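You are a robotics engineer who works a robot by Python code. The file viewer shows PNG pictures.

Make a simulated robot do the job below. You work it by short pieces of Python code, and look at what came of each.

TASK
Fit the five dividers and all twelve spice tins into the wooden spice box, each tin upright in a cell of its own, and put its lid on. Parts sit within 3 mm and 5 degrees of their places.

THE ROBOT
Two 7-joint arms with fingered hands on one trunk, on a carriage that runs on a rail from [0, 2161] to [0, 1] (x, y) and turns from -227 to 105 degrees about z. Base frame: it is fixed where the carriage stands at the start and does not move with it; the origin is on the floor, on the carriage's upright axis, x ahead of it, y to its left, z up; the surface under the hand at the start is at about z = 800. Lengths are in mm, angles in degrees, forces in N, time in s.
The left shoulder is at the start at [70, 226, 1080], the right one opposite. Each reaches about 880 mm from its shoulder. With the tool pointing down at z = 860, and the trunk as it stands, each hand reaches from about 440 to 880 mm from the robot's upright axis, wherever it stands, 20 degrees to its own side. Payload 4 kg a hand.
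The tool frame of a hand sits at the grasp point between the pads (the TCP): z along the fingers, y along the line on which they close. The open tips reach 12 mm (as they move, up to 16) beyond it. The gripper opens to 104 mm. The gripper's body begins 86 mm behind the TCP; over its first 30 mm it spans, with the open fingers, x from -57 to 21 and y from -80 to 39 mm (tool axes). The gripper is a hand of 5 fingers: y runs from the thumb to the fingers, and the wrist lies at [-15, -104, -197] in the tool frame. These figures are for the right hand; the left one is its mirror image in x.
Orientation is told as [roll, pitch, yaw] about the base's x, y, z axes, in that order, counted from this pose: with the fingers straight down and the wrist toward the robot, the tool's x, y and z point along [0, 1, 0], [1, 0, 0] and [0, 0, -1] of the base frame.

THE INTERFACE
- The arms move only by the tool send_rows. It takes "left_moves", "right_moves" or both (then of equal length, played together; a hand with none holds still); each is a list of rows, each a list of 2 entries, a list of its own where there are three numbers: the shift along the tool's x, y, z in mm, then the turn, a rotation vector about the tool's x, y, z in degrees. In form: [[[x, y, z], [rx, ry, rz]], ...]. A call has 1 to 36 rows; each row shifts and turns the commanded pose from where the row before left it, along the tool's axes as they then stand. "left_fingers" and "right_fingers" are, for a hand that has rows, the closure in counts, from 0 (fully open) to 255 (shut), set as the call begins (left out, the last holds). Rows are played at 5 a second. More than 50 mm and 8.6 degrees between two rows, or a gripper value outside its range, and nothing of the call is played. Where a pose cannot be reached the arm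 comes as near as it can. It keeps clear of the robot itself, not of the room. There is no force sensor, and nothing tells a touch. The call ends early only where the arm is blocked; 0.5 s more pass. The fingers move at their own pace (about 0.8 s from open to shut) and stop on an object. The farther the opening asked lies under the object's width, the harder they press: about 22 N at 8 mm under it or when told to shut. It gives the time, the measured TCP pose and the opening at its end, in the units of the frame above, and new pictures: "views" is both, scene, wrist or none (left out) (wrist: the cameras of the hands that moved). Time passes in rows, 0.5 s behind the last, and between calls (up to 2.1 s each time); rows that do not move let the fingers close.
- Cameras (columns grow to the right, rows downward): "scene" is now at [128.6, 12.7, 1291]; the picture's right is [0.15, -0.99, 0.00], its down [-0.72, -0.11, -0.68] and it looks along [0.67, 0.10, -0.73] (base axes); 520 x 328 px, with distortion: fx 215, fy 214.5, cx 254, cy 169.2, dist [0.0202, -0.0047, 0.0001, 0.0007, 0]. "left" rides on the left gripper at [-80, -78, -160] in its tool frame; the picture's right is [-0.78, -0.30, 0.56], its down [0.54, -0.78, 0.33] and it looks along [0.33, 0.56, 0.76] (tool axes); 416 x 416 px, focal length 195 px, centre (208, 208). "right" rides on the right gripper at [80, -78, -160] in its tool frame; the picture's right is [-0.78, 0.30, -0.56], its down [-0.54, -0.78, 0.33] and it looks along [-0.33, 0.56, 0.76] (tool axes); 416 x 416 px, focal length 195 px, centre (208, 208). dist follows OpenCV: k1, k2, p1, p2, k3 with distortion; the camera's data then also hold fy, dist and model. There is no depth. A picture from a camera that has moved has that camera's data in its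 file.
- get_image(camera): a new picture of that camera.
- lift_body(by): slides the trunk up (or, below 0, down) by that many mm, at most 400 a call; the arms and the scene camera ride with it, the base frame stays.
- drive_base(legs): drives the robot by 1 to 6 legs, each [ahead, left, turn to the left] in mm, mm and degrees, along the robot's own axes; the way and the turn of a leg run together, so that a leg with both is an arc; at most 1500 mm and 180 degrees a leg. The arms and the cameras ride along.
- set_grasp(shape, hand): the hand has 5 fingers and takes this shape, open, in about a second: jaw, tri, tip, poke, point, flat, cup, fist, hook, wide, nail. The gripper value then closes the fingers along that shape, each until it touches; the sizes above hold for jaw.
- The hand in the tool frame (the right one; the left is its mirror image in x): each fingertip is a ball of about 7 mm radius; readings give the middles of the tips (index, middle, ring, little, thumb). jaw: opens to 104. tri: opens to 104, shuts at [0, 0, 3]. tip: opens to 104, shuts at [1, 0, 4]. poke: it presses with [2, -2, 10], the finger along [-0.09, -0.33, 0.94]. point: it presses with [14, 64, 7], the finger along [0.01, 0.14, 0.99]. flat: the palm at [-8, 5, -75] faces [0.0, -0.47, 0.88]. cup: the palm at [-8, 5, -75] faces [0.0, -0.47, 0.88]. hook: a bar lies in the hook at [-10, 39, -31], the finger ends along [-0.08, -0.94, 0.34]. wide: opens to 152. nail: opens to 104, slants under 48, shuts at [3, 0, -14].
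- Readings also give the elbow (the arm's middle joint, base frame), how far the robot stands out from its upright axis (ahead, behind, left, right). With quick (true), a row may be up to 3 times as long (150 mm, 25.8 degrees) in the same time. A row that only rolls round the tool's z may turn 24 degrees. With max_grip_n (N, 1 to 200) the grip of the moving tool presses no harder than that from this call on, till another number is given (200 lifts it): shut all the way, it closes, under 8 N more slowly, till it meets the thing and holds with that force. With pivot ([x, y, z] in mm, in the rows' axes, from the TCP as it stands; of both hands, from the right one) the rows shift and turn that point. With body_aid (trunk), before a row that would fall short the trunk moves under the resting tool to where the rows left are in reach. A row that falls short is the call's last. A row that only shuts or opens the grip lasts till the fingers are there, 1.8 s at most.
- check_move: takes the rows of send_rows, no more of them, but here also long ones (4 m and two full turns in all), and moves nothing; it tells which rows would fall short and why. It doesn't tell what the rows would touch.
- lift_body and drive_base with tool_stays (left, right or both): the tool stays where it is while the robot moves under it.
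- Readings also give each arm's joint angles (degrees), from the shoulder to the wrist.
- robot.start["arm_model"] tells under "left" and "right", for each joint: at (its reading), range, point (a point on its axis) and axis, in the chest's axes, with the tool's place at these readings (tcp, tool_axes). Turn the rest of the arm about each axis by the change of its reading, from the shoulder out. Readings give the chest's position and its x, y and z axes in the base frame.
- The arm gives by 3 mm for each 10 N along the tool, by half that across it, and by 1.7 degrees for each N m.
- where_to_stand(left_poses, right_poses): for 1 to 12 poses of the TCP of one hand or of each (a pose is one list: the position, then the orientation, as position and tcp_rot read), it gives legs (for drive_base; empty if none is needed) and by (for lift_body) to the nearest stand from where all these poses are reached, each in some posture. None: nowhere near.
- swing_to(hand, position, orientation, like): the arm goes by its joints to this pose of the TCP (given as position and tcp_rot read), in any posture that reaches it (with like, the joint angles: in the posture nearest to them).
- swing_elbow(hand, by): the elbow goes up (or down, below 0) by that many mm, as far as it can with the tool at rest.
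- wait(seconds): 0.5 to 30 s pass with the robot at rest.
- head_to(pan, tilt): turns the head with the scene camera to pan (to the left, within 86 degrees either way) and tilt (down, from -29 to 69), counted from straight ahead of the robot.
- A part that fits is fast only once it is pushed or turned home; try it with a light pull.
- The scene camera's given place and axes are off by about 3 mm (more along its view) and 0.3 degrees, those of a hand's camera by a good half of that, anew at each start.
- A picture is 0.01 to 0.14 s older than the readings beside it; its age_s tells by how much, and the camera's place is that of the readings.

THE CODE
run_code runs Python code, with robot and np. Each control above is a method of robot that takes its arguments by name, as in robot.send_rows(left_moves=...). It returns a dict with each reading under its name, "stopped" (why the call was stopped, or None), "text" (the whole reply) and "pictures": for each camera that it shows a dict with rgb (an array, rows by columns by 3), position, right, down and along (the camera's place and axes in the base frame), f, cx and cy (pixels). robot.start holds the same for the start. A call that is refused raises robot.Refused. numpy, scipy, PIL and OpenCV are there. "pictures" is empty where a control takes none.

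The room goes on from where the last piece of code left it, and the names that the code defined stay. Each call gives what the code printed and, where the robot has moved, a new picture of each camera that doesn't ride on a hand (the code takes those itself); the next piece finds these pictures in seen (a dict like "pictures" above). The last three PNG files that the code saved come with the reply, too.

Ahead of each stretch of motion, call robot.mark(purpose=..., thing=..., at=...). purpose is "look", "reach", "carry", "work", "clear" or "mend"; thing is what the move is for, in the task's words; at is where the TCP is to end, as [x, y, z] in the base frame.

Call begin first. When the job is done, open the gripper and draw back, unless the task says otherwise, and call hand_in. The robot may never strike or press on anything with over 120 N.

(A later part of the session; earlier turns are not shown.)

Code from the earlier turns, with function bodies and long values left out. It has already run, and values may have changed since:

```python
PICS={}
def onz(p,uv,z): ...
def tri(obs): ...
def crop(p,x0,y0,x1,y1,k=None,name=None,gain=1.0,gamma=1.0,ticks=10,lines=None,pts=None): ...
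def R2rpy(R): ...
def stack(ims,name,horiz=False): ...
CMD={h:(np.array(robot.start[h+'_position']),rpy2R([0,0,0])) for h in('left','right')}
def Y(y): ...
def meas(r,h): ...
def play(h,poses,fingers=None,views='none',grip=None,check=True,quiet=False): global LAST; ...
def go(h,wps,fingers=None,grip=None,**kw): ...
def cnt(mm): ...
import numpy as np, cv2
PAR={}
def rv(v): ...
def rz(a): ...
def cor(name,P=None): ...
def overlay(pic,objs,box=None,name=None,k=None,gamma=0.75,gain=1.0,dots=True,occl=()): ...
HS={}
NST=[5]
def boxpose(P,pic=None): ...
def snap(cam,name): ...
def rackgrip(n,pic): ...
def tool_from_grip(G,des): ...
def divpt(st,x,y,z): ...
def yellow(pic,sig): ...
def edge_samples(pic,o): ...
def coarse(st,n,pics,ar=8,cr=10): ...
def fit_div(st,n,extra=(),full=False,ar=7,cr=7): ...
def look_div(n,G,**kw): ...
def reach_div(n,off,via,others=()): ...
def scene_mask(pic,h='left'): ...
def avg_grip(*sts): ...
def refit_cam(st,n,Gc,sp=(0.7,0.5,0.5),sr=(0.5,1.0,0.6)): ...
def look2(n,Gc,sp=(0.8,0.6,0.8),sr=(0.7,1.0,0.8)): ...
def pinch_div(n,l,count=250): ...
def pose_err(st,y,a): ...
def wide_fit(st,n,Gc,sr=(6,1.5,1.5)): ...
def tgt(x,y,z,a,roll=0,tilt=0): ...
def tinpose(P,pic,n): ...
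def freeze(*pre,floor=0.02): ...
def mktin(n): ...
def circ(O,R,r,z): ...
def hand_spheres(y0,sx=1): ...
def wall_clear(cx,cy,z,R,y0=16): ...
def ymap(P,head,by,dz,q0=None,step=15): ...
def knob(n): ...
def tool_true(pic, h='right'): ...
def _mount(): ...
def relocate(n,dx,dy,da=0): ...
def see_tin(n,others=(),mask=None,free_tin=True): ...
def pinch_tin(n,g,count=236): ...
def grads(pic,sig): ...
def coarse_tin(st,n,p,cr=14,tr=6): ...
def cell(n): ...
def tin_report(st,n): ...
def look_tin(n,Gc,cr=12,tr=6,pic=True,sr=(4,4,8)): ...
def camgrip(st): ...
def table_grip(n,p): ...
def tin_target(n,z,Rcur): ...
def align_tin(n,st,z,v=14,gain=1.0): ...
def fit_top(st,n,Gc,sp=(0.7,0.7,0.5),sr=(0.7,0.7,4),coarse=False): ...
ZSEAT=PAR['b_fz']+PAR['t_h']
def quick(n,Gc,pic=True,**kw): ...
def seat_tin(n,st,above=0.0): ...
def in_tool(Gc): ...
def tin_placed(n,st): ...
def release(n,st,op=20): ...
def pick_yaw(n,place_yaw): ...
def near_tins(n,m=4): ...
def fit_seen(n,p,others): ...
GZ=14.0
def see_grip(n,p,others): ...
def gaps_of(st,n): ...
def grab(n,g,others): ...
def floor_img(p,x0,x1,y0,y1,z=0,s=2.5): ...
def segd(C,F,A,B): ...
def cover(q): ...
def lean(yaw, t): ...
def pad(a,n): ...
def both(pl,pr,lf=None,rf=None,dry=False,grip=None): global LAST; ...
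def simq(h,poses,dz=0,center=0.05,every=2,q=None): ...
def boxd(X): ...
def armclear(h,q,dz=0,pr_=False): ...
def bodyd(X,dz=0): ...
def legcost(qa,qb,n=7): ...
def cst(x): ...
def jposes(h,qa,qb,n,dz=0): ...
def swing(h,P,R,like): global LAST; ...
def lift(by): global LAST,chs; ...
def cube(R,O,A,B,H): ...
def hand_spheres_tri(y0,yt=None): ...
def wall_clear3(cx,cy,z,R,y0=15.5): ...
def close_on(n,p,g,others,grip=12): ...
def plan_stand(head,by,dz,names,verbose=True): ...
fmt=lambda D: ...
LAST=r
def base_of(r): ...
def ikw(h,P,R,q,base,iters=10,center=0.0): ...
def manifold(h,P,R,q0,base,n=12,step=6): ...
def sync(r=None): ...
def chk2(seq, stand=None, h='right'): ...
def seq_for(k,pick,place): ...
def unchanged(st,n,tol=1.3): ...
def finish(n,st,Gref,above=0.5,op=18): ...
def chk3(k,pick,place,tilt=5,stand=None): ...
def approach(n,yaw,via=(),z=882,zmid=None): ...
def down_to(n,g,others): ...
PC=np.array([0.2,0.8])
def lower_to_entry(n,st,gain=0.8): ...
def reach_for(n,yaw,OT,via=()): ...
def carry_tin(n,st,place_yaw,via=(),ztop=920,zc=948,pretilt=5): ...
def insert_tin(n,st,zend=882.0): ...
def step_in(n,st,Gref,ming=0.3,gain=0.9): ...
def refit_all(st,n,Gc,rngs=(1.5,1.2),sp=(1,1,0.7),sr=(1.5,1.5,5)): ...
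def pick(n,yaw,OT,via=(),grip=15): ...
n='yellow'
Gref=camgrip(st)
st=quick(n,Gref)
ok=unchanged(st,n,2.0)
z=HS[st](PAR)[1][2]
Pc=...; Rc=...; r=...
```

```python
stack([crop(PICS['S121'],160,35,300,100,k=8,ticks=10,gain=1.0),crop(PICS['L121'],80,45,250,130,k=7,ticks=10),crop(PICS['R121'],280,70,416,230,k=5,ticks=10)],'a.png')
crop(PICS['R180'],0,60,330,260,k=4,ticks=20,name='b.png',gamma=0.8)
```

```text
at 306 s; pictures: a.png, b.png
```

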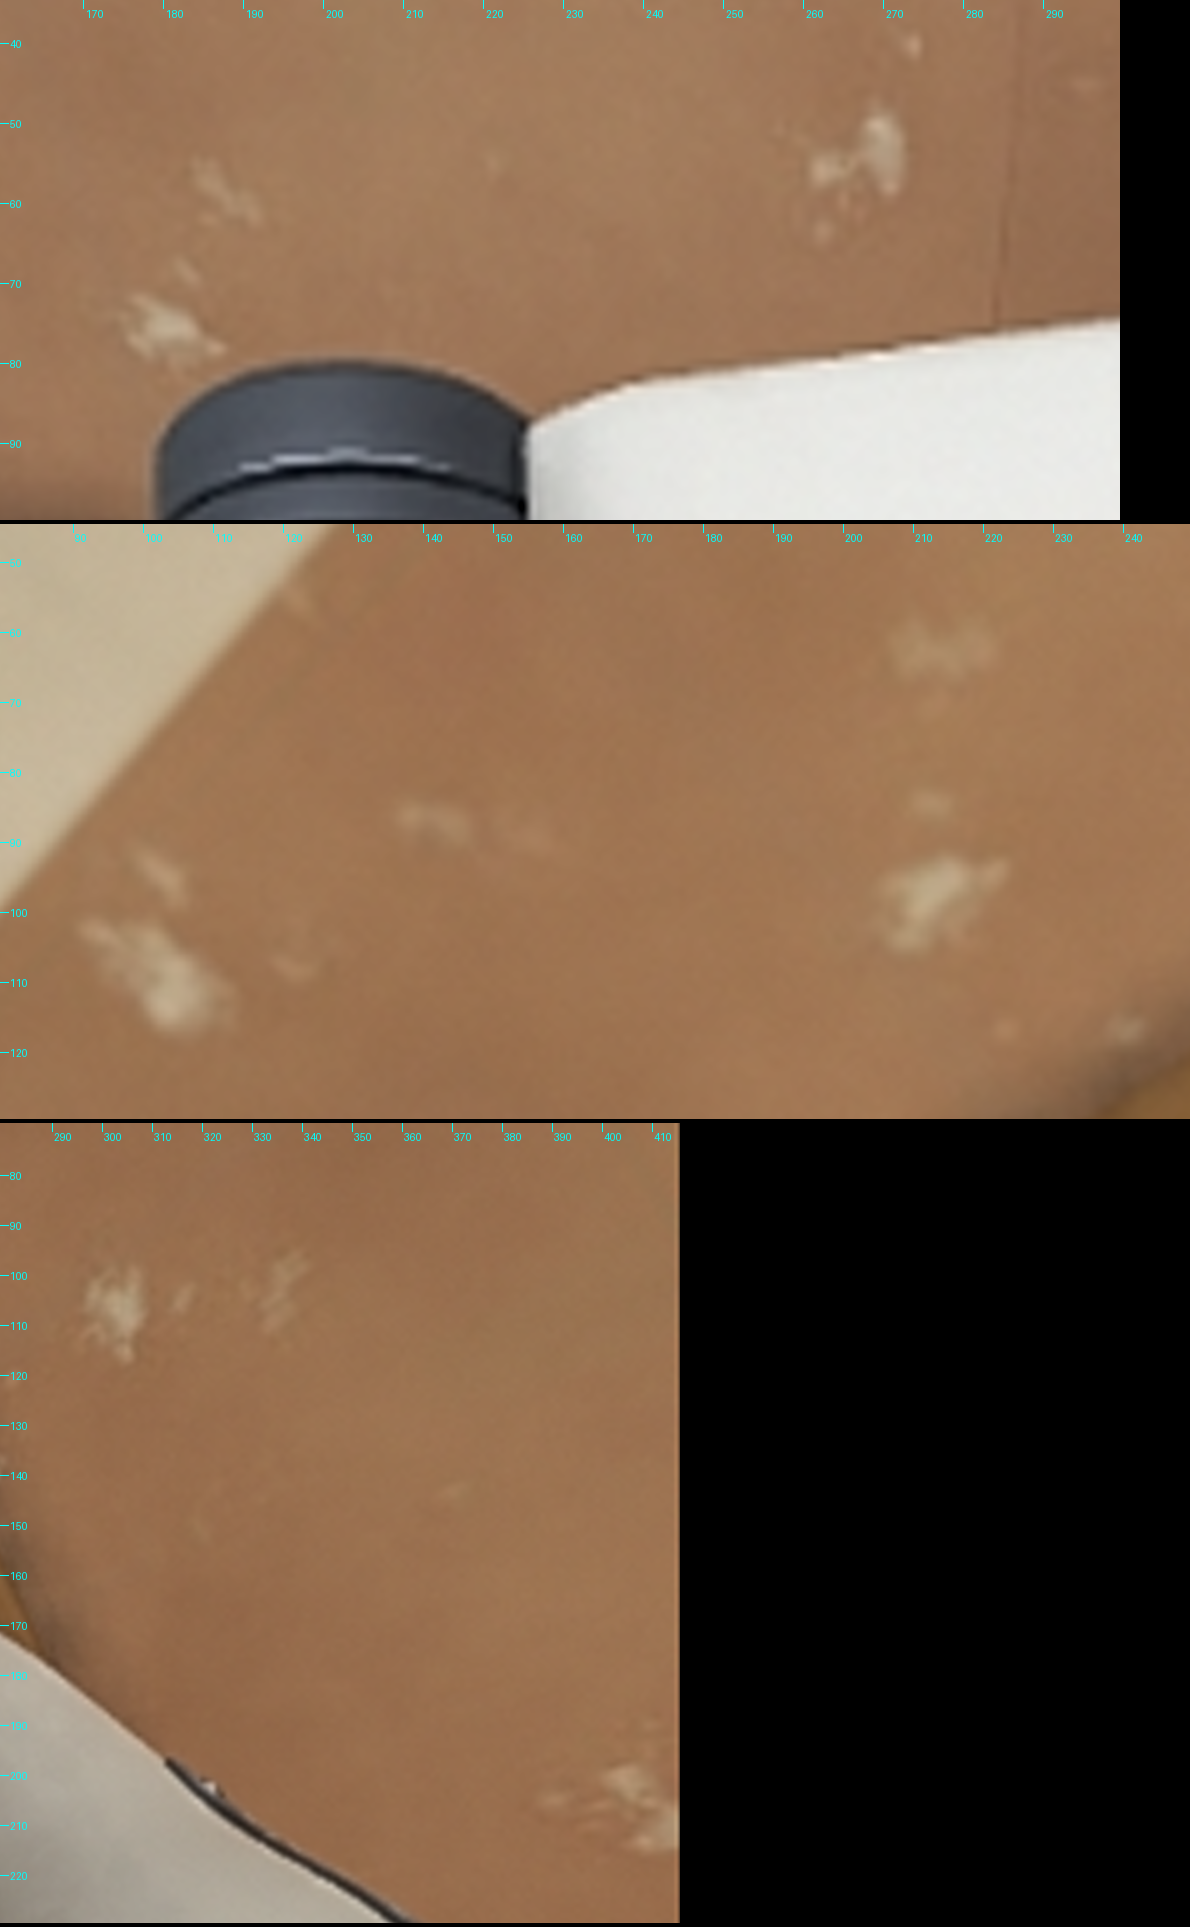

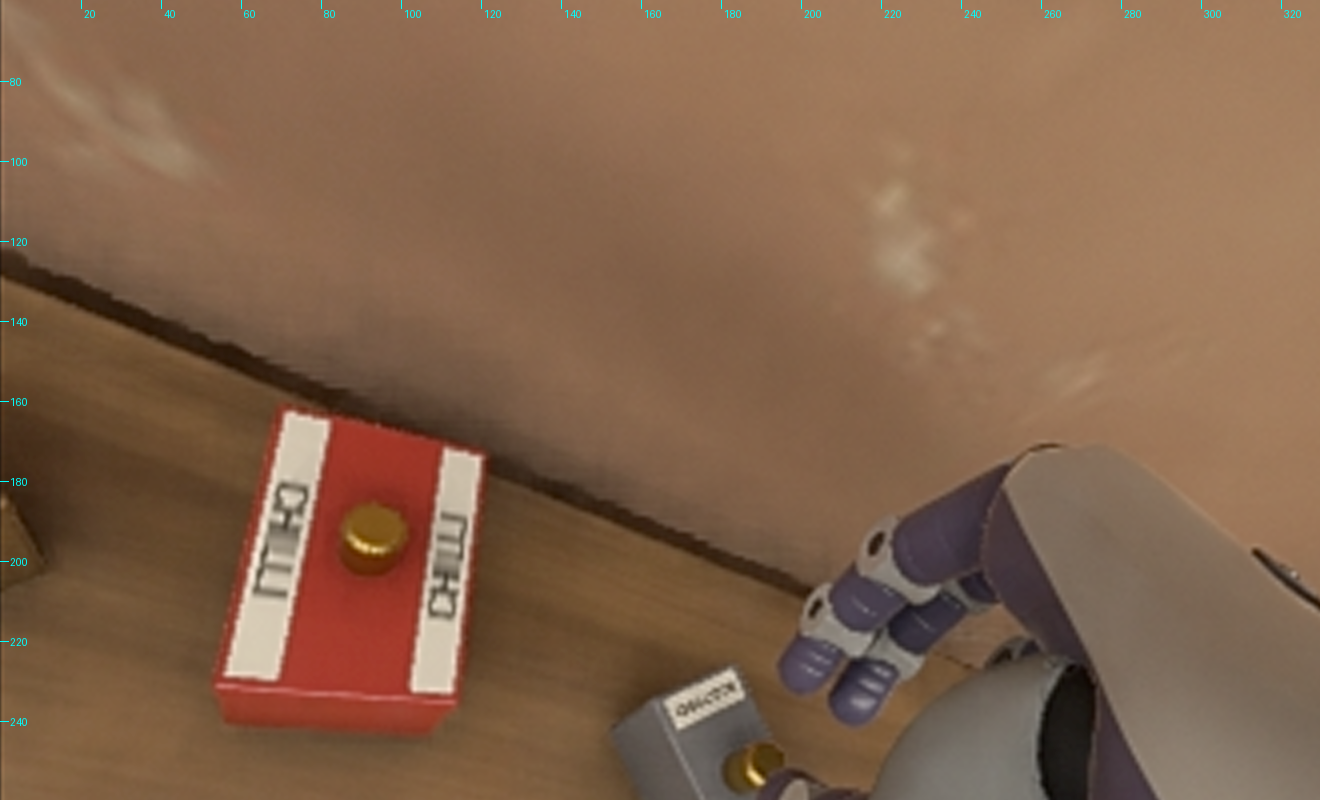

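```python
print(tri([(cor('S121'),(186.5,78.2)),(cor('L121'),(221.5,94.3)),(cor('R121'),(304.5,115.5))]))
print(tri([(cor('S121'),(182.7,68.3)),(cor('L121'),(212.6,84.5)),(cor('R121'),(316,104.8))]))
print(tri([(cor('S121'),(262.8,55.3)),(cor('R121'),(405,201.5))]))
print(onz(cor('R180'),np.array([[0,128.5],[60,152.5],[130,181.5],[195,208.5]]),800).round(1), onz(cor('R180'),np.array([[0,121.5],[60,146.5],[130,177],[195,204.5]]),800).round(1))
for y in(8,-17,-27,-40):
    C,r_=hand_spheres_tri(20.5); X=knob('red')+[0,0,14]+C@Y(y).T; print(y,(X[:,0]+r_).max().round(1), chk3('red',y,y+77,6), chk3('red',y,y-103,6))
```

```text
(array([939.50866693, 420.01004832, 904.88069466]), [array([-0.08, -0.03]), array([-0.05,  0.09]), array([0.08, 0.16])])
(array([938.43441431, 425.04459419, 942.15474061]), [array([0.15, 0.42]), array([-0.21, -0.13]), array([ 0.35, -0.29])])
(array([ 945.35107191,  111.62566686, 1003.85838505]), [array([0.21, 0.36]), array([ 0.45, -0.52])])
[[ 9.190e+02 -8.000e-01  8.000e+02]
 [ 9.193e+02 -5.360e+01  8.000e+02]
 [ 9.184e+02 -1.338e+02  8.000e+02]
 [ 9.171e+02 -2.349e+02  8.000e+02]] [[ 926.8    2.9  800. ]
 [ 926.8  -50.6  800. ]
 [ 924.8 -131.9  800. ]
 [ 923.7 -233.7  800. ]]
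8 917.6 ok ok
-17 913.3 ok ok
-27 912.5 ok ok
-40 909.6 ok ok
at 306 s; pictures: scene
```

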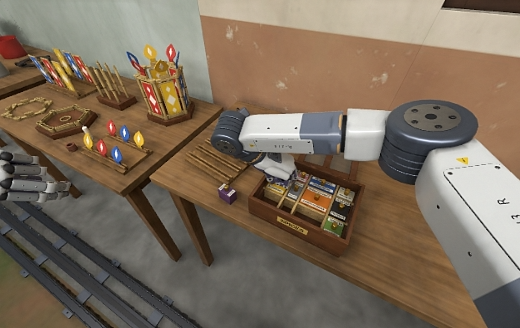

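```python
n='red'; yaw=pick_yaw(n,62); print(yaw); OT=['brown','lid']
st,p,g=pick(n,yaw,OT,grip=10)
```

```text
-15.058555977895935
t 309.4 stopped None | right pos [ 863.  -102.9  882.2] rot [0.1, 0.1, -15.1] open 15.4 | meas-cmd [0.2 0.8 0.2] [ 0.12  0.07 -0.04] | q [  95.   38. -114.   48. -103.   52. -125.]
R204 knob base in tool [-3.22  0.39 44.36]
red_ x 863.29(0.17)  y -104.38(0.15)  a -78.52(0.21)  A 46.50(0.22)  B 70.70(0.44)
pic_R204_ x 0.46(0.25)  y 0.78(0.23)  z 0.55(0.24)  a 0.04(0.06)  b -0.08(0.07)  c -0.07(0.07)
R204 red lo+1:-0.07/5 li+1:0.02/4 ty+1:0.03/3 lo-1:0.17/14 li-1:-0.23/14 le-1+1:0.33/1 le-1-1:0.03/1 ty-1:0.31/2 bx-1:-0.28/13 v-1+1:-0.04/2 v-1-1:-0.06/2
t 310.6 stopped None | right pos [ 862.7 -105.   852.1] rot [0.1, 0.1, -15.1] open 24.6 | meas-cmd [1.2 1.9 0.2] [ 0.12  0.07 -0.04] | q [  91.   37. -114.   46. -104.   49. -124.]
R205 knob base in tool [-0.88  0.68 14.16]
red_ x 863.25(0.17)  y -104.28(0.14)  a -78.27(0.23)  A 46.50(0.22)  B 70.70(0.44)
pic_R205_ x 0.31(0.22)  y 0.70(0.21)  z 1.31(0.22)  a -0.00(0.07)  b -0.06(0.07)  c -0.05(0.07)
R205 red lo+1:-0.18/2 li+1:0.09/1 ty+1:-0.34/1 lo-1:0.23/16 li-1:-0.19/9 le-1+1:0.56/1 le-1-1:-0.02/1 bx-1:-0.24/14 v-1+1:0.12/3 v-1-1:-0.08/3
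there True 51
t 311.5 stopped None | right pos [ 862.  -105.9  853.3] rot [0.1, 0.1, -15.1] open 6.0 | meas-cmd [0.8 2.  1.5] [ 0.12  0.07 -0.04] | q [  91.   38. -114.   46. -104.   49. -123.]
[[8.8, 10.8, 5.2], [-8.2, 12.0, 3.7], [-25.8, -6.6, -55.8], [-36.8, -7.7, -62.4], [0.2, -12.0, 3.3]]
h206_ x 0.70(0.14)  y 1.32(0.11)  z 0.06(0.26)  a -1.43(0.29)  b 0.69(0.27)  c -0.10(0.19)
in tool [array([ 1.1,  2.3, 12.9]), array([0.6, 1.6])]
at 312 s; pictures: scene, c.png, b.png, a.png
```

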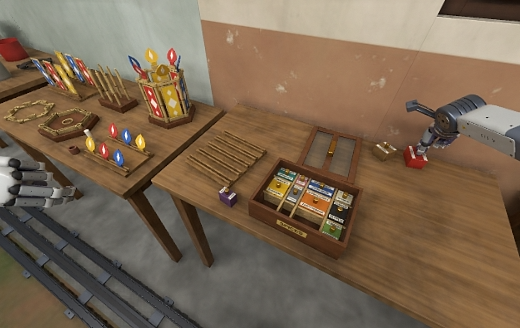

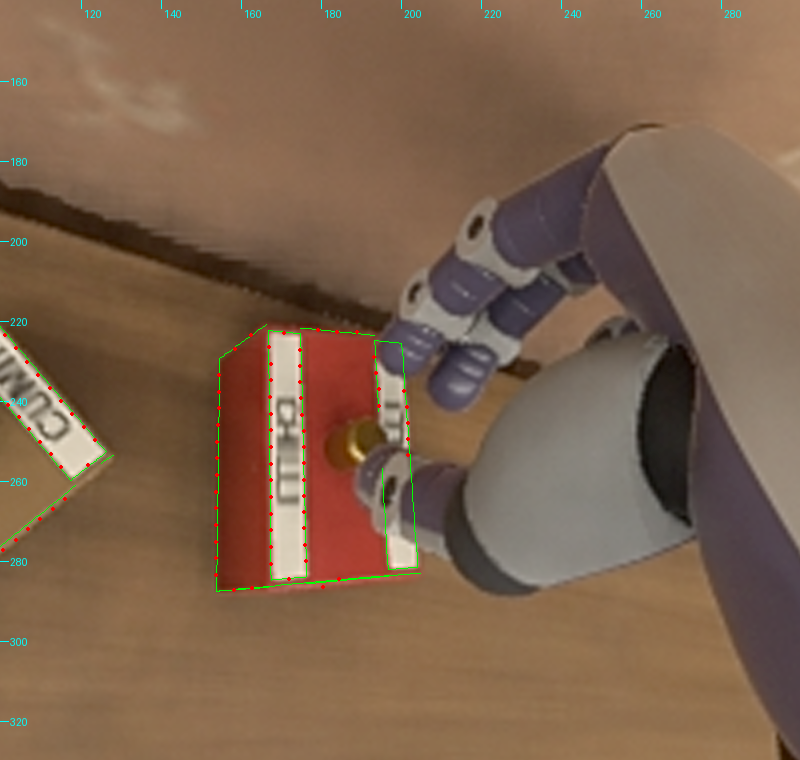

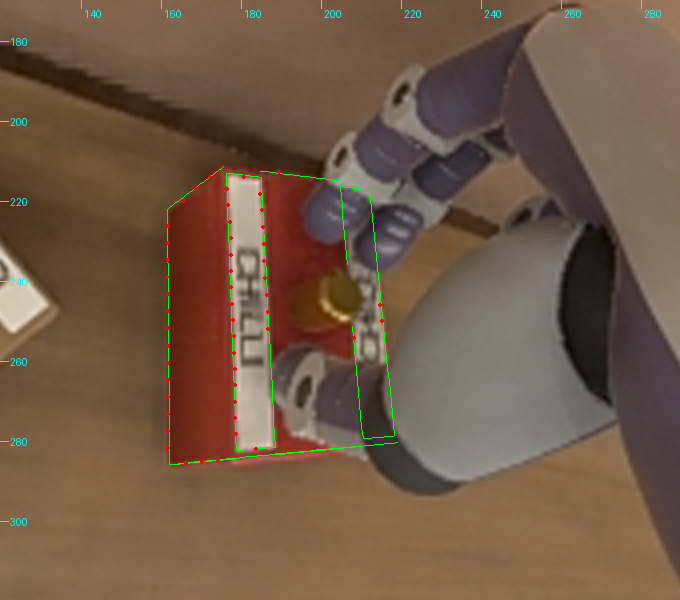

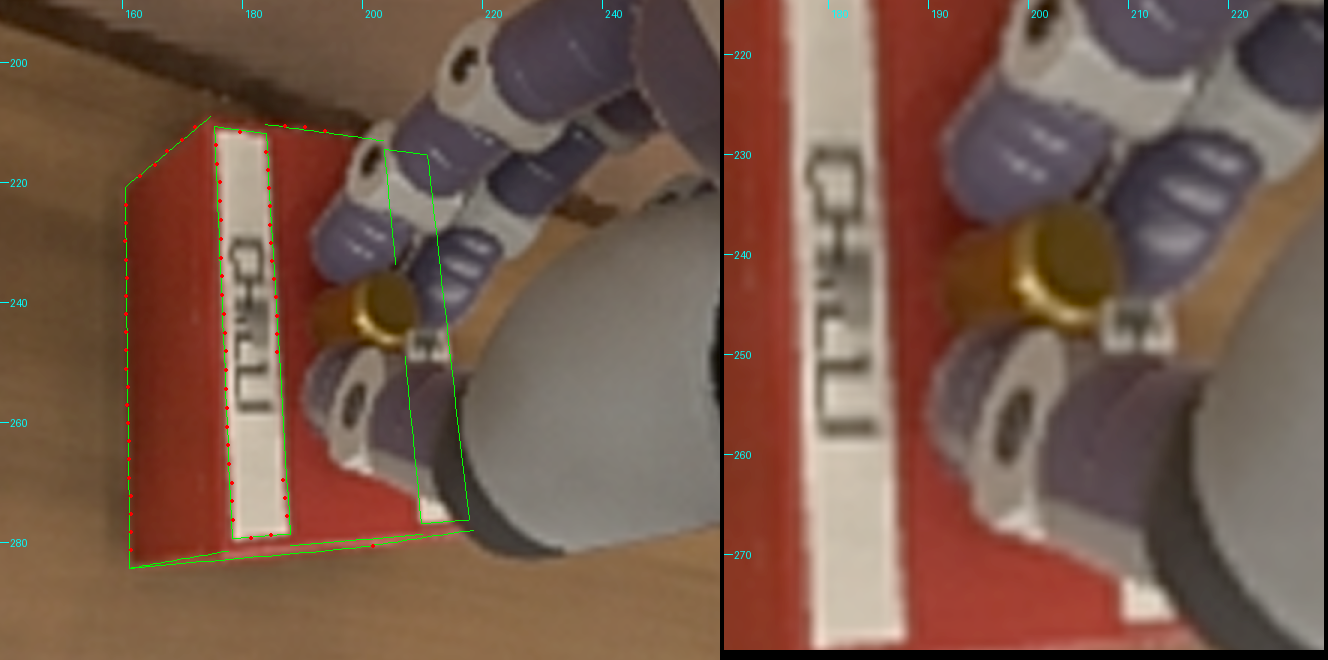

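```python
Gc=camgrip(st); r=carry_tin(n,st,62,ztop=921,pretilt=4); print(r['right_fingertips'],r['right_elbow'])
st,res=look_tin(n,Gc,cr=20,tr=9); Gref=camgrip(st); print(in_tool(Gref))
```

```text
place pose [430.5 139.3 934.1] [ 0.  -4.  61.8] turn 77
t 315.7 stopped None | right pos [425.7 139.9 934.5] rot [0.2, -3.9, 62.0] open 0.0 | meas-cmd [-4.8  0.6  0.4] [0.01 0.22 0.23] | q [ 106.   50. -110.  136. -123.   50. -123.]
[[7.5, 4.4, 2.5], [-7.9, 2.1, 4.3], [-25.3, -4.1, -65.7], [-36.3, -5.0, -70.4], [1.0, -4.1, 1.9]] [438.4, -281.2, 1190.7]
coarse [57.  -9.   3.  -6.  -1.5  1.5]
h207_ x -2.70(0.26)  y -2.36(0.17)  z -0.38(0.53)  a -10.61(0.34)  b 4.10(0.25)  c -4.60(0.26)
pic_R207_ x -1.52(0.22)  y 0.42(0.35)  z -0.01(0.27)  a -0.07(0.06)  b -0.10(0.06)  c -0.03(0.04)
R207 red ty+1:0.01/2 v+1-1:0.10/4 lo-1:-0.14/20 li-1:0.68/13 le-1-1:-0.24/2 ty-1:0.68/5 bx-1:-0.04/20 by-1:0.01/11 v-1+1:0.37/5
207 red top off [ -9.1  -2.7 920.8] bottom off [-11.3  -8.5 882.1] up [3.2 8.6] yaw -4.6 gaps near/far/right/left [-11.7  10.8  -7.9   9.1]
(array([ 2.46336927, -1.00304277, 13.19465668]), array([ 1.2350559 , 12.88515109]))
at 316 s; pictures: scene, t0.png
```

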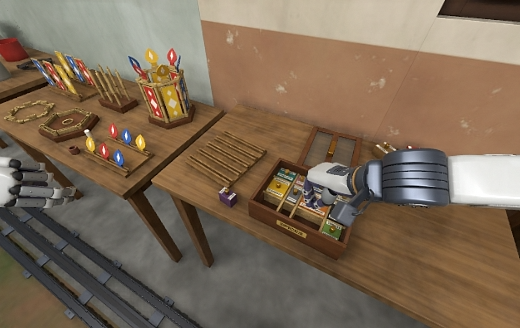

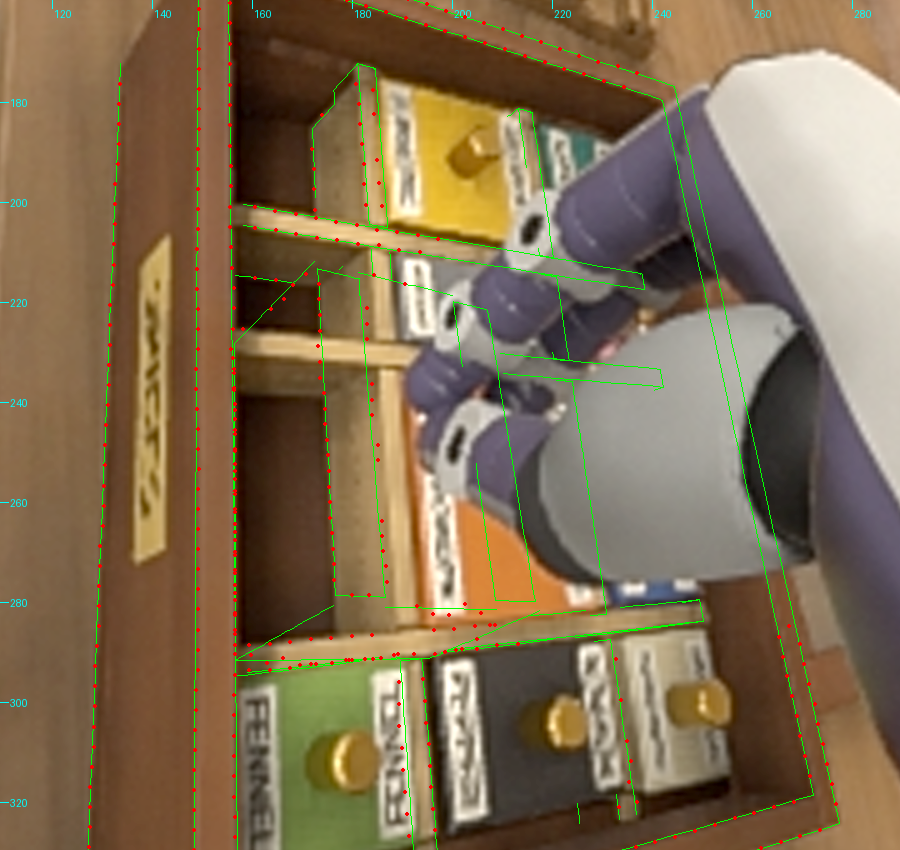

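```python
snap('scene','S207'); snap('left','L207')
crop(PICS['S207'],240,90,520,300,k=5,name='a.png',gamma=0.8,ticks=20)
crop(PICS['R207'],0,0,416,416,k=3,name='b.png',gamma=0.8,ticks=40)
crop(PICS['L207'],0,0,416,416,k=3,name='c.png',gamma=0.8,ticks=40)
```

```text
at 316 s; pictures: a.png, b.png, c.png
```

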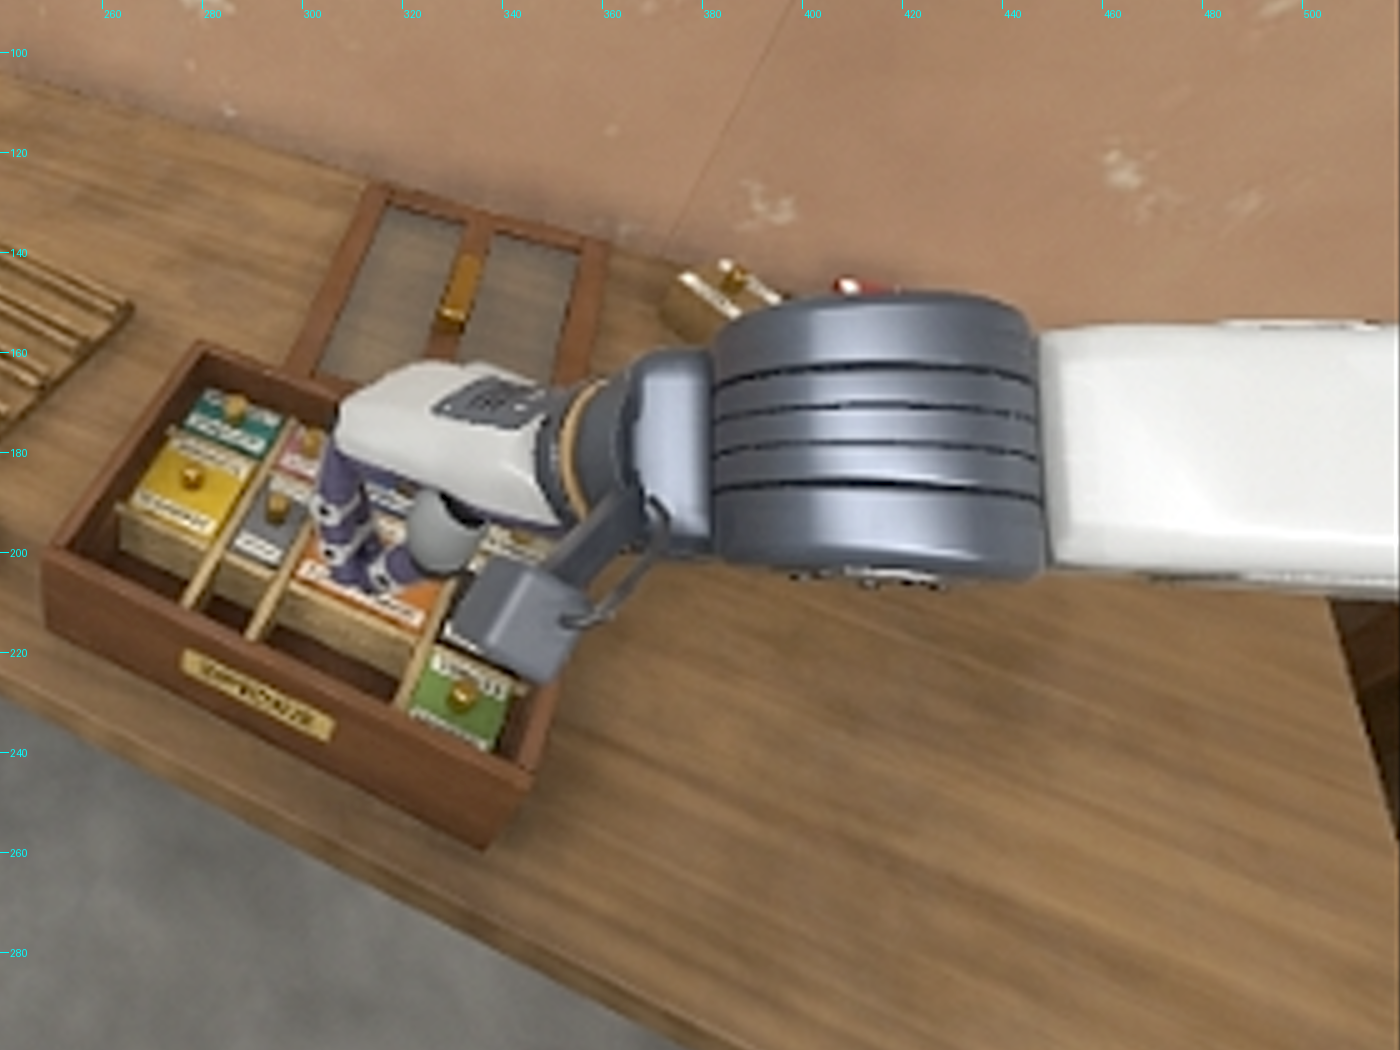

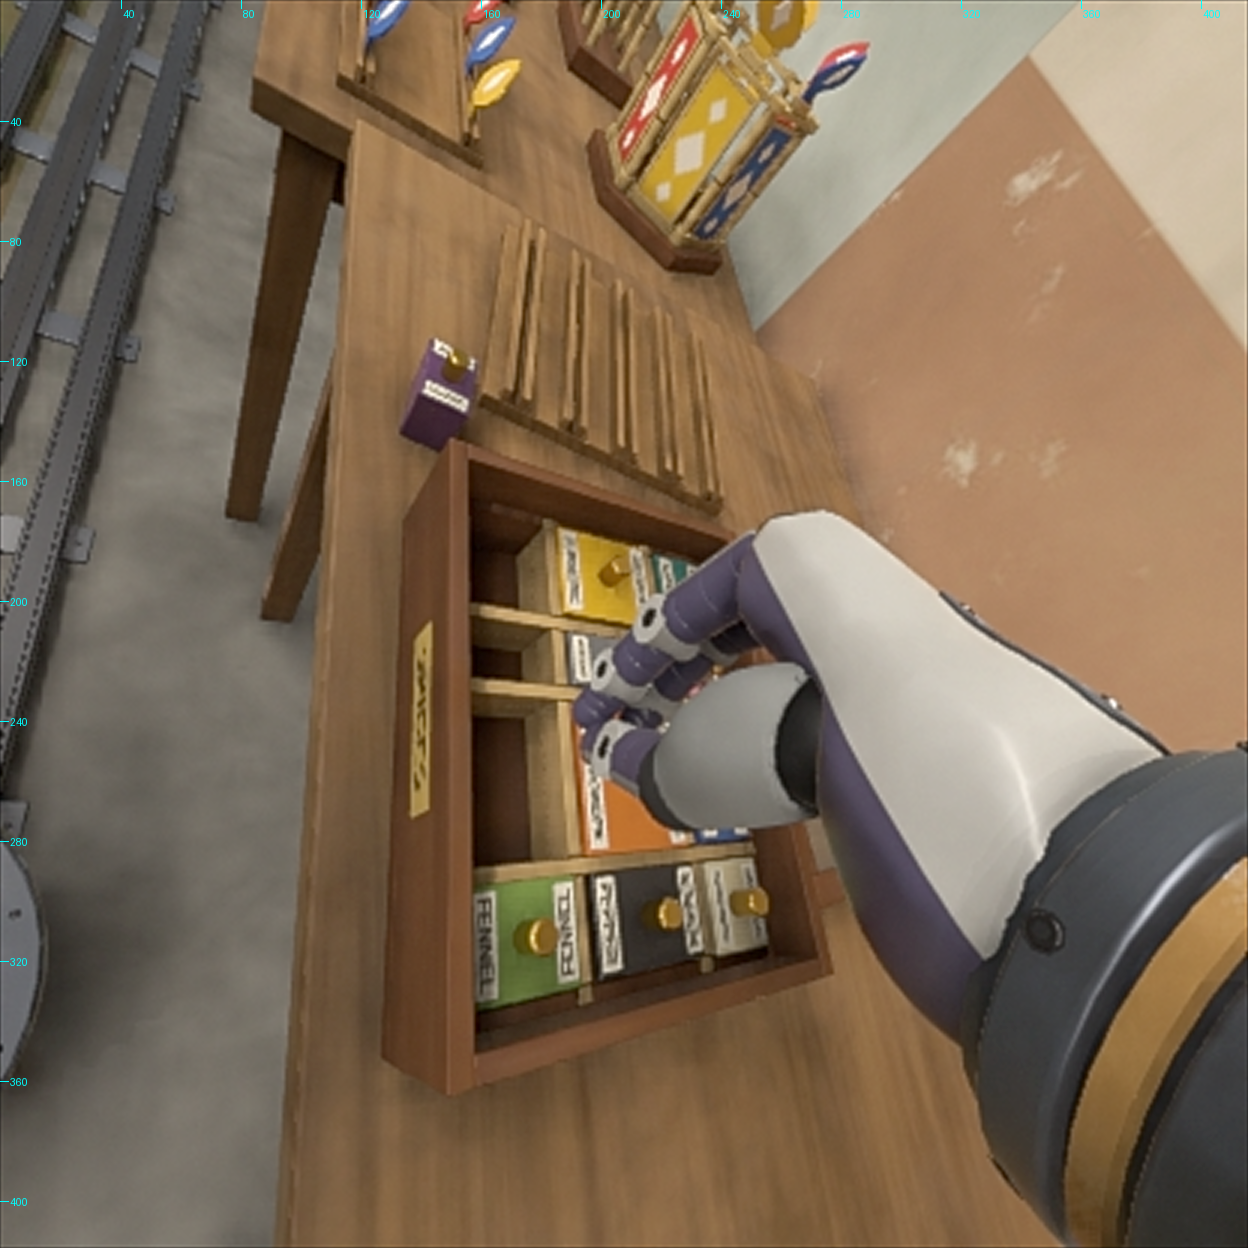

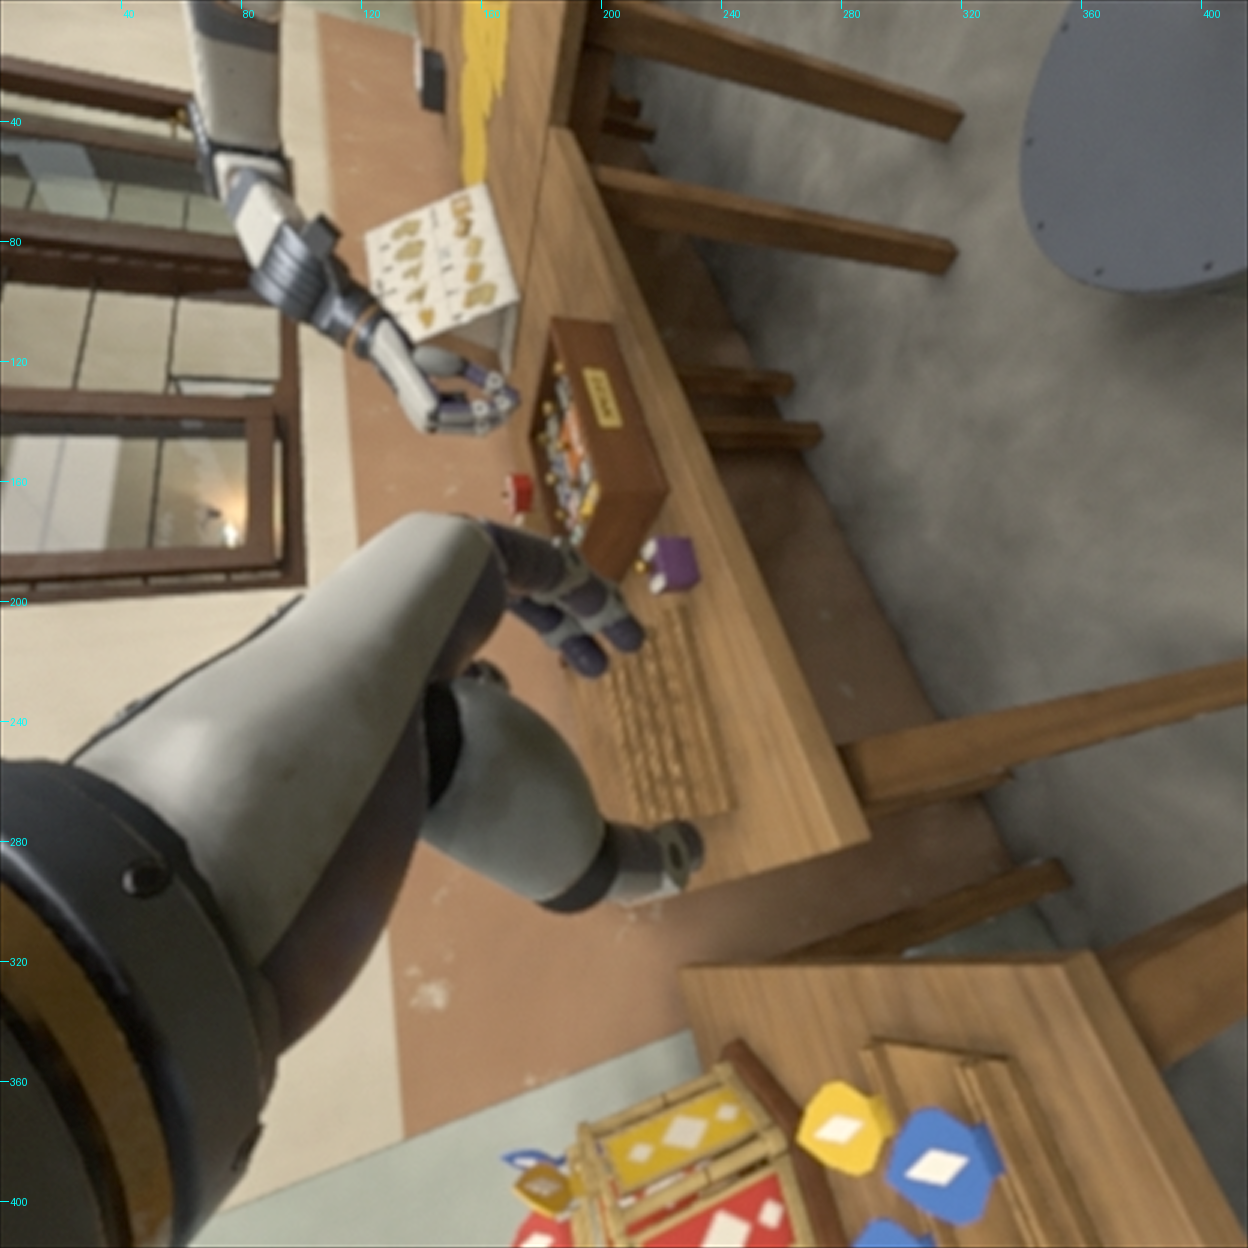

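```python
n='purple'
p='R207'
overlay(p,['purple'],box=(115,95,185,165),k=10,name='b.png')
print(onz(cor(p),[151.5,119.0],853.8), onz(cor(p),np.array([[143.5,112.5],[159,118],[156,139.5],[139,132.5]]),839.3))
```

```text
[408.78572568 373.40118697 853.8       ] [[400.36618085 398.59476812 839.3       ]
 [429.26756256 400.426694   839.3       ]
 [421.44926496 346.05732108 839.3       ]
 [392.37183581 348.91453506 839.3       ]]
at 316 s; pictures: b.png
```

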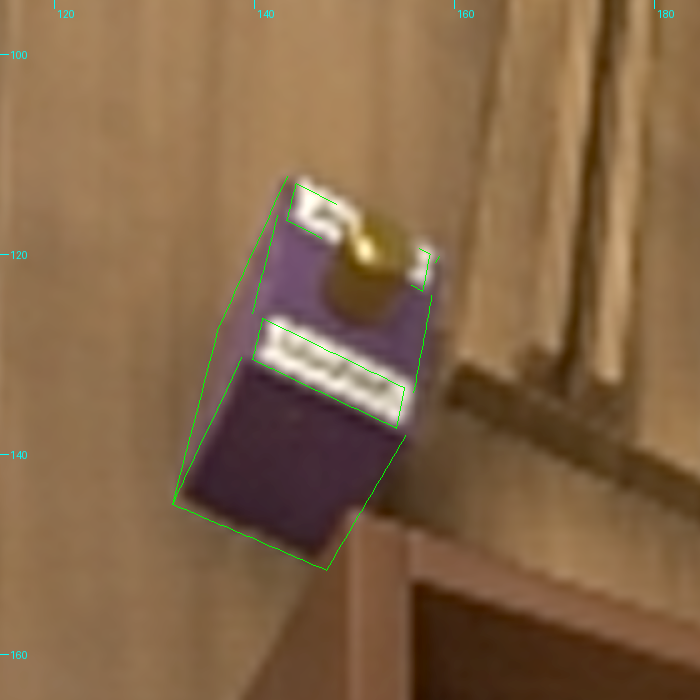

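```python
def close_on(n,p,g,others,grip=12.5):
    Pc,Rc=CMD['right']; d=Rc@np.array([g[0]-PC[0],0.6*(g[1]-PC[1]),np.clip(g[2]-GZ+0.4,-2,2.5)])
    if np.linalg.norm(d)<0.9: d=d*0
    r=play('right',[(Pc+d,Rc)]*4,fingers=255,grip=grip); print(r['right_fingertips'])
    return see_grip(n,p,others)
relocate('purple',-0.7,-0.3,0)
n='purple'; yaw=pick_yaw(n,-58); print(yaw); OT=['box']; K=knob(n)
robot.mark(purpose='reach',thing=n+' spice tin',at=[float(K[0]),float(K[1]),853.])
r=go('right',[(np.array([418.,290,930]),Y(yaw+12)),(np.r_[K[:2],910],Y(yaw)),(np.r_[K[:2],882],Y(yaw))],v=[45,36,20],w=8,fingers=cnt(27))
p,g=see_tin(n,OT); overlay(p,[n]+OT,box=(100,140,300,330),k=4,name='c.png')
if abs(g[0])<7 and abs(g[1])<7 and 35<g[2]<53:
    p,g,ok=down_to(n,g,OT)
    if ok: st=close_on(n,p,g,OT,grip=12.5)
```

```text
23.532405360020576
t 318.2 stopped None | right pos [409.8 374.3 882.2] rot [-0.3, -0.1, 23.8] open 27.5 | meas-cmd [0.5 0.6 0.2] [-0.23 -0.21  0.27] | q [  90.   -3.  -99.   94. -128.   85.  -82.]
R208 knob base in tool [-0.66  2.22 43.2 ]
purple_ x 410.96(0.25)  y 375.21(0.23)  a 79.32(0.49)  A 46.50(0.37)  B 28.50(0.39)
pic_R208_ x -1.24(0.32)  y -0.15(0.34)  z -0.50(0.36)  a 0.01(0.06)  b 0.15(0.07)  c -0.09(0.06)
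R208 purple lo+1:-0.34/3 li+1:0.14/3 le+1+1:-0.26/1 le+1-1:0.00/1 ty+1:-0.64/4 by+1:0.01/8 v+1+1:-0.04/2 v-1+1:-0.24/2
t 319.3 stopped None | right pos [409.6 371.7 853.8] rot [-0.2, -0.1, 23.9] open 27.5 | meas-cmd [-1.3 -1.8  0.7] [-0.14 -0.17  0.37] | q [  81.   -3.  -96.   94. -136.   88.  -85.]
R209 knob base in tool [ 0.87  2.86 13.37]
purple_ x 411.26(0.23)  y 374.43(0.23)  a 79.35(0.38)  A 46.50(0.37)  B 28.50(0.39)
pic_R209_ x -0.96(0.31)  y 0.06(0.33)  z -0.18(0.32)  a 0.03(0.06)  b 0.10(0.07)  c -0.07(0.06)
R209 purple lo+1:-0.43/3 li+1:0.24/3 le+1+1:-0.05/1 ty+1:0.31/3 by+1:-0.12/9 v+1+1:0.04/3 li-1:0.01/2 le-1-1:-0.18/1
there True 25
t 320.6 stopped None | right pos [410.2 373.1 853.6] rot [-0.3, -0.1, 23.9] open 4.9 | meas-cmd [-1.6 -1.5  0.3] [-0.23 -0.21  0.37] | q [  81.   -3.  -96.   93. -136.   88.  -85.]
[[8.6, 7.2, 3.9], [-7.9, 7.2, 3.5], [-25.0, -7.3, -56.8], [-36.6, -7.9, -62.0], [-1.0, -13.6, 2.8]]
h210_ x -1.02(0.12)  y 2.10(0.20)  z -0.09(0.29)  a 0.61(0.36)  b -0.34(0.37)  c 0.32(0.57)
in tool [array([-0.2, -0.5, 12.6]), array([-0.5,  0.4])]
at 321 s; pictures: scene, c.png, b.png, a.png
```

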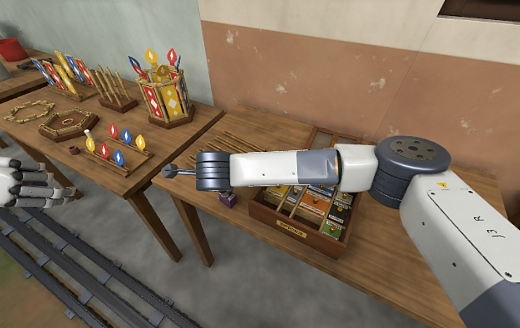

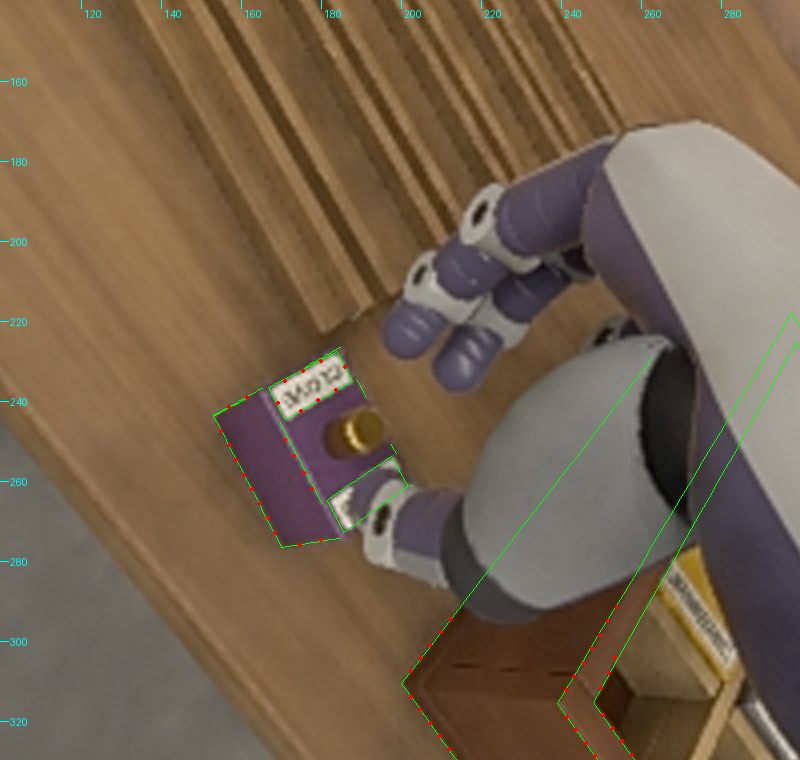

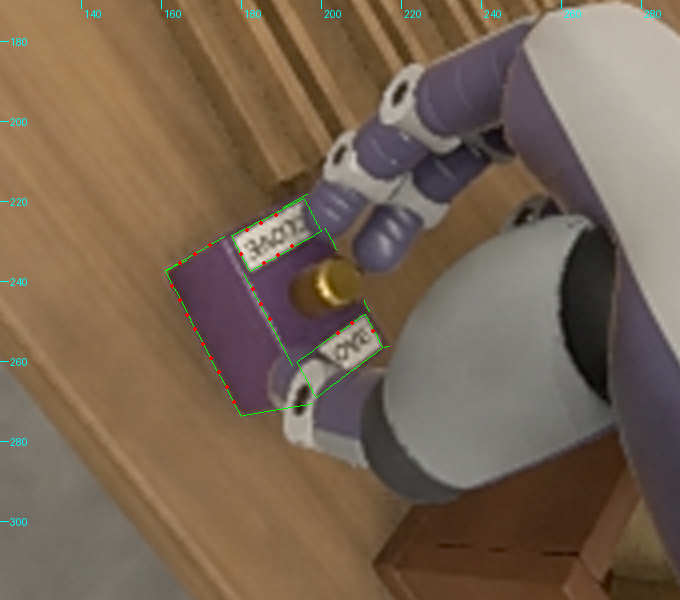

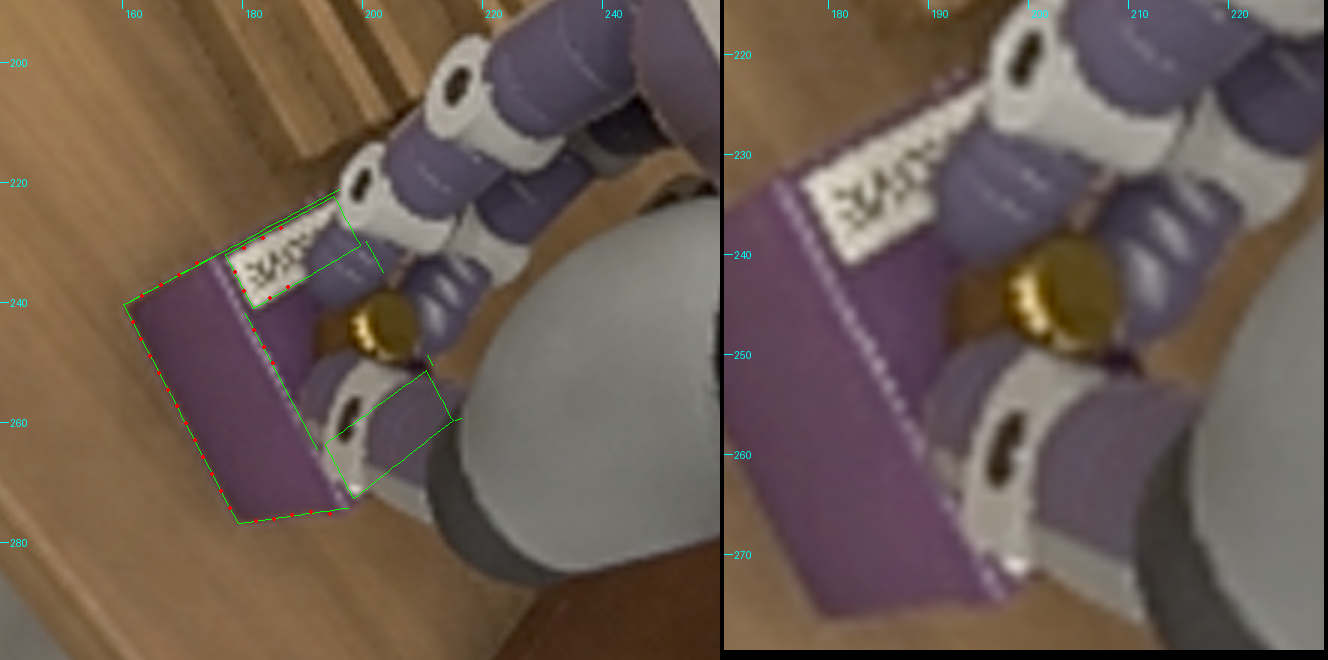

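```python
def carry_tin(n,st,place_yaw,via=(),ztop=920,zc=948,pretilt=5,zlift=920):
    R,O=HS[st](PAR); Pc,Rc=CMD['right']; y0=(R2rpy(Rc)[2]+250)%360-250
    Rt,Ot=tin_target(n,ztop,rz(place_yaw-y0)@R)
    a=np.degrees(np.arctan2(*(Rt@R.T)[1::-1,0])); dy=place_yaw-y0; a=(a-dy+180)%360-180+dy
    Pt,Rtt=tool_true('R'+st); D=rz(a); Rd=D@Rc@rv([-pretilt,0,0]); Pd=Ot-Rd@np.array([0.5,2.3,13.3]); print('place pose',Pd.round(1),R2rpy(Rd).round(1),'turn',round(a))
    robot.mark(purpose='carry',thing=n+' spice tin',at=[float(Pd[0]),float(Pd[1]),864.])
    P1=np.r_[Pc[:2],zlift]; P2=np.r_[Pd[:2],max(zc-4,Pd[2]+6)]
    mids=[(np.r_[(P1+(P2-P1)*f)[:2],zc],rz(a*fa)@Rc@rv([-pretilt*fa,0,0])) for f,fa in((0.25,0.3),(0.6,0.7))] if not via else [(np.array(w[:3],float),Y(w[3])) for w in via]
    u=P2-mids[-1][0]; u[2]=0; L=np.linalg.norm(u); u/=L
    wps=[(np.r_[Pc[:2],Pc[2]+18],Rc),(P1,Rc)]+mids+[(np.r_[(P2-u*min(30,L/2))[:2],zc],Rd),(P2,Rd),(Pd,Rd)]
    return go('right',wps,v=[9,28]+[40]*len(mids)+[40,20,14],w=7.8)
Gc=camgrip(st); r=carry_tin(n,st,-58,ztop=920,zlift=936); print(r['right_fingertips'],r['right_elbow'])
st,res=look_tin(n,Gc,cr=20,tr=9); Gref=camgrip(st); print(in_tool(Gref))
```

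```text
place pose [430.9 204.3 933. ] [  0.   -5.  -57.7] turn -81
t 325.1 stopped None | right pos [428.2 203.7 932.1] rot [0.0, -4.8, -57.6] open 4.0 | meas-cmd [-2.7 -0.6 -0.9] [0.17 0.11 0.07] | q [ 108.   -1. -110.   96.  -81.  109.  -12.]
[[10.4, 7.5, 4.2], [-7.9, 7.2, 3.5], [-25.0, -4.1, -65.2], [-37.2, -6.3, -69.7], [-0.4, -10.4, 1.6]] [437.9, 12.6, 1234.1]
coarse [48.7  3.   0.  -2.   0.   0. ]
h211_ x 0.57(0.15)  y -0.51(0.38)  z -0.07(0.69)  a 3.02(0.44)  b 2.16(0.47)  c -1.66(0.76)
pic_R211_ x 1.51(0.37)  y 3.06(0.17)  z 0.76(0.20)  a -0.12(0.04)  b 0.21(0.08)  c 0.00(0.03)
R211 purple lo+1:-0.30/3 li+1:0.36/2 le+1+1:-0.06/2 ty+1:-0.27/3 by+1:-0.02/12 v+1+1:-0.08/5 v-1+1:-0.01/4
211 purple top off [ -2.7   2.9 920.4] bottom off [ -2.1   2.7 881.2] up [-0.9  0.3] yaw -1.8 gaps near/far/right/left [-0.5  3.7  3.9 -1.6]
(array([1.13615225e-02, 2.69088318e-01, 1.26380624e+01]), array([-0.46423458,  4.07708737]))
at 325 s; pictures: scene, t1.png
```

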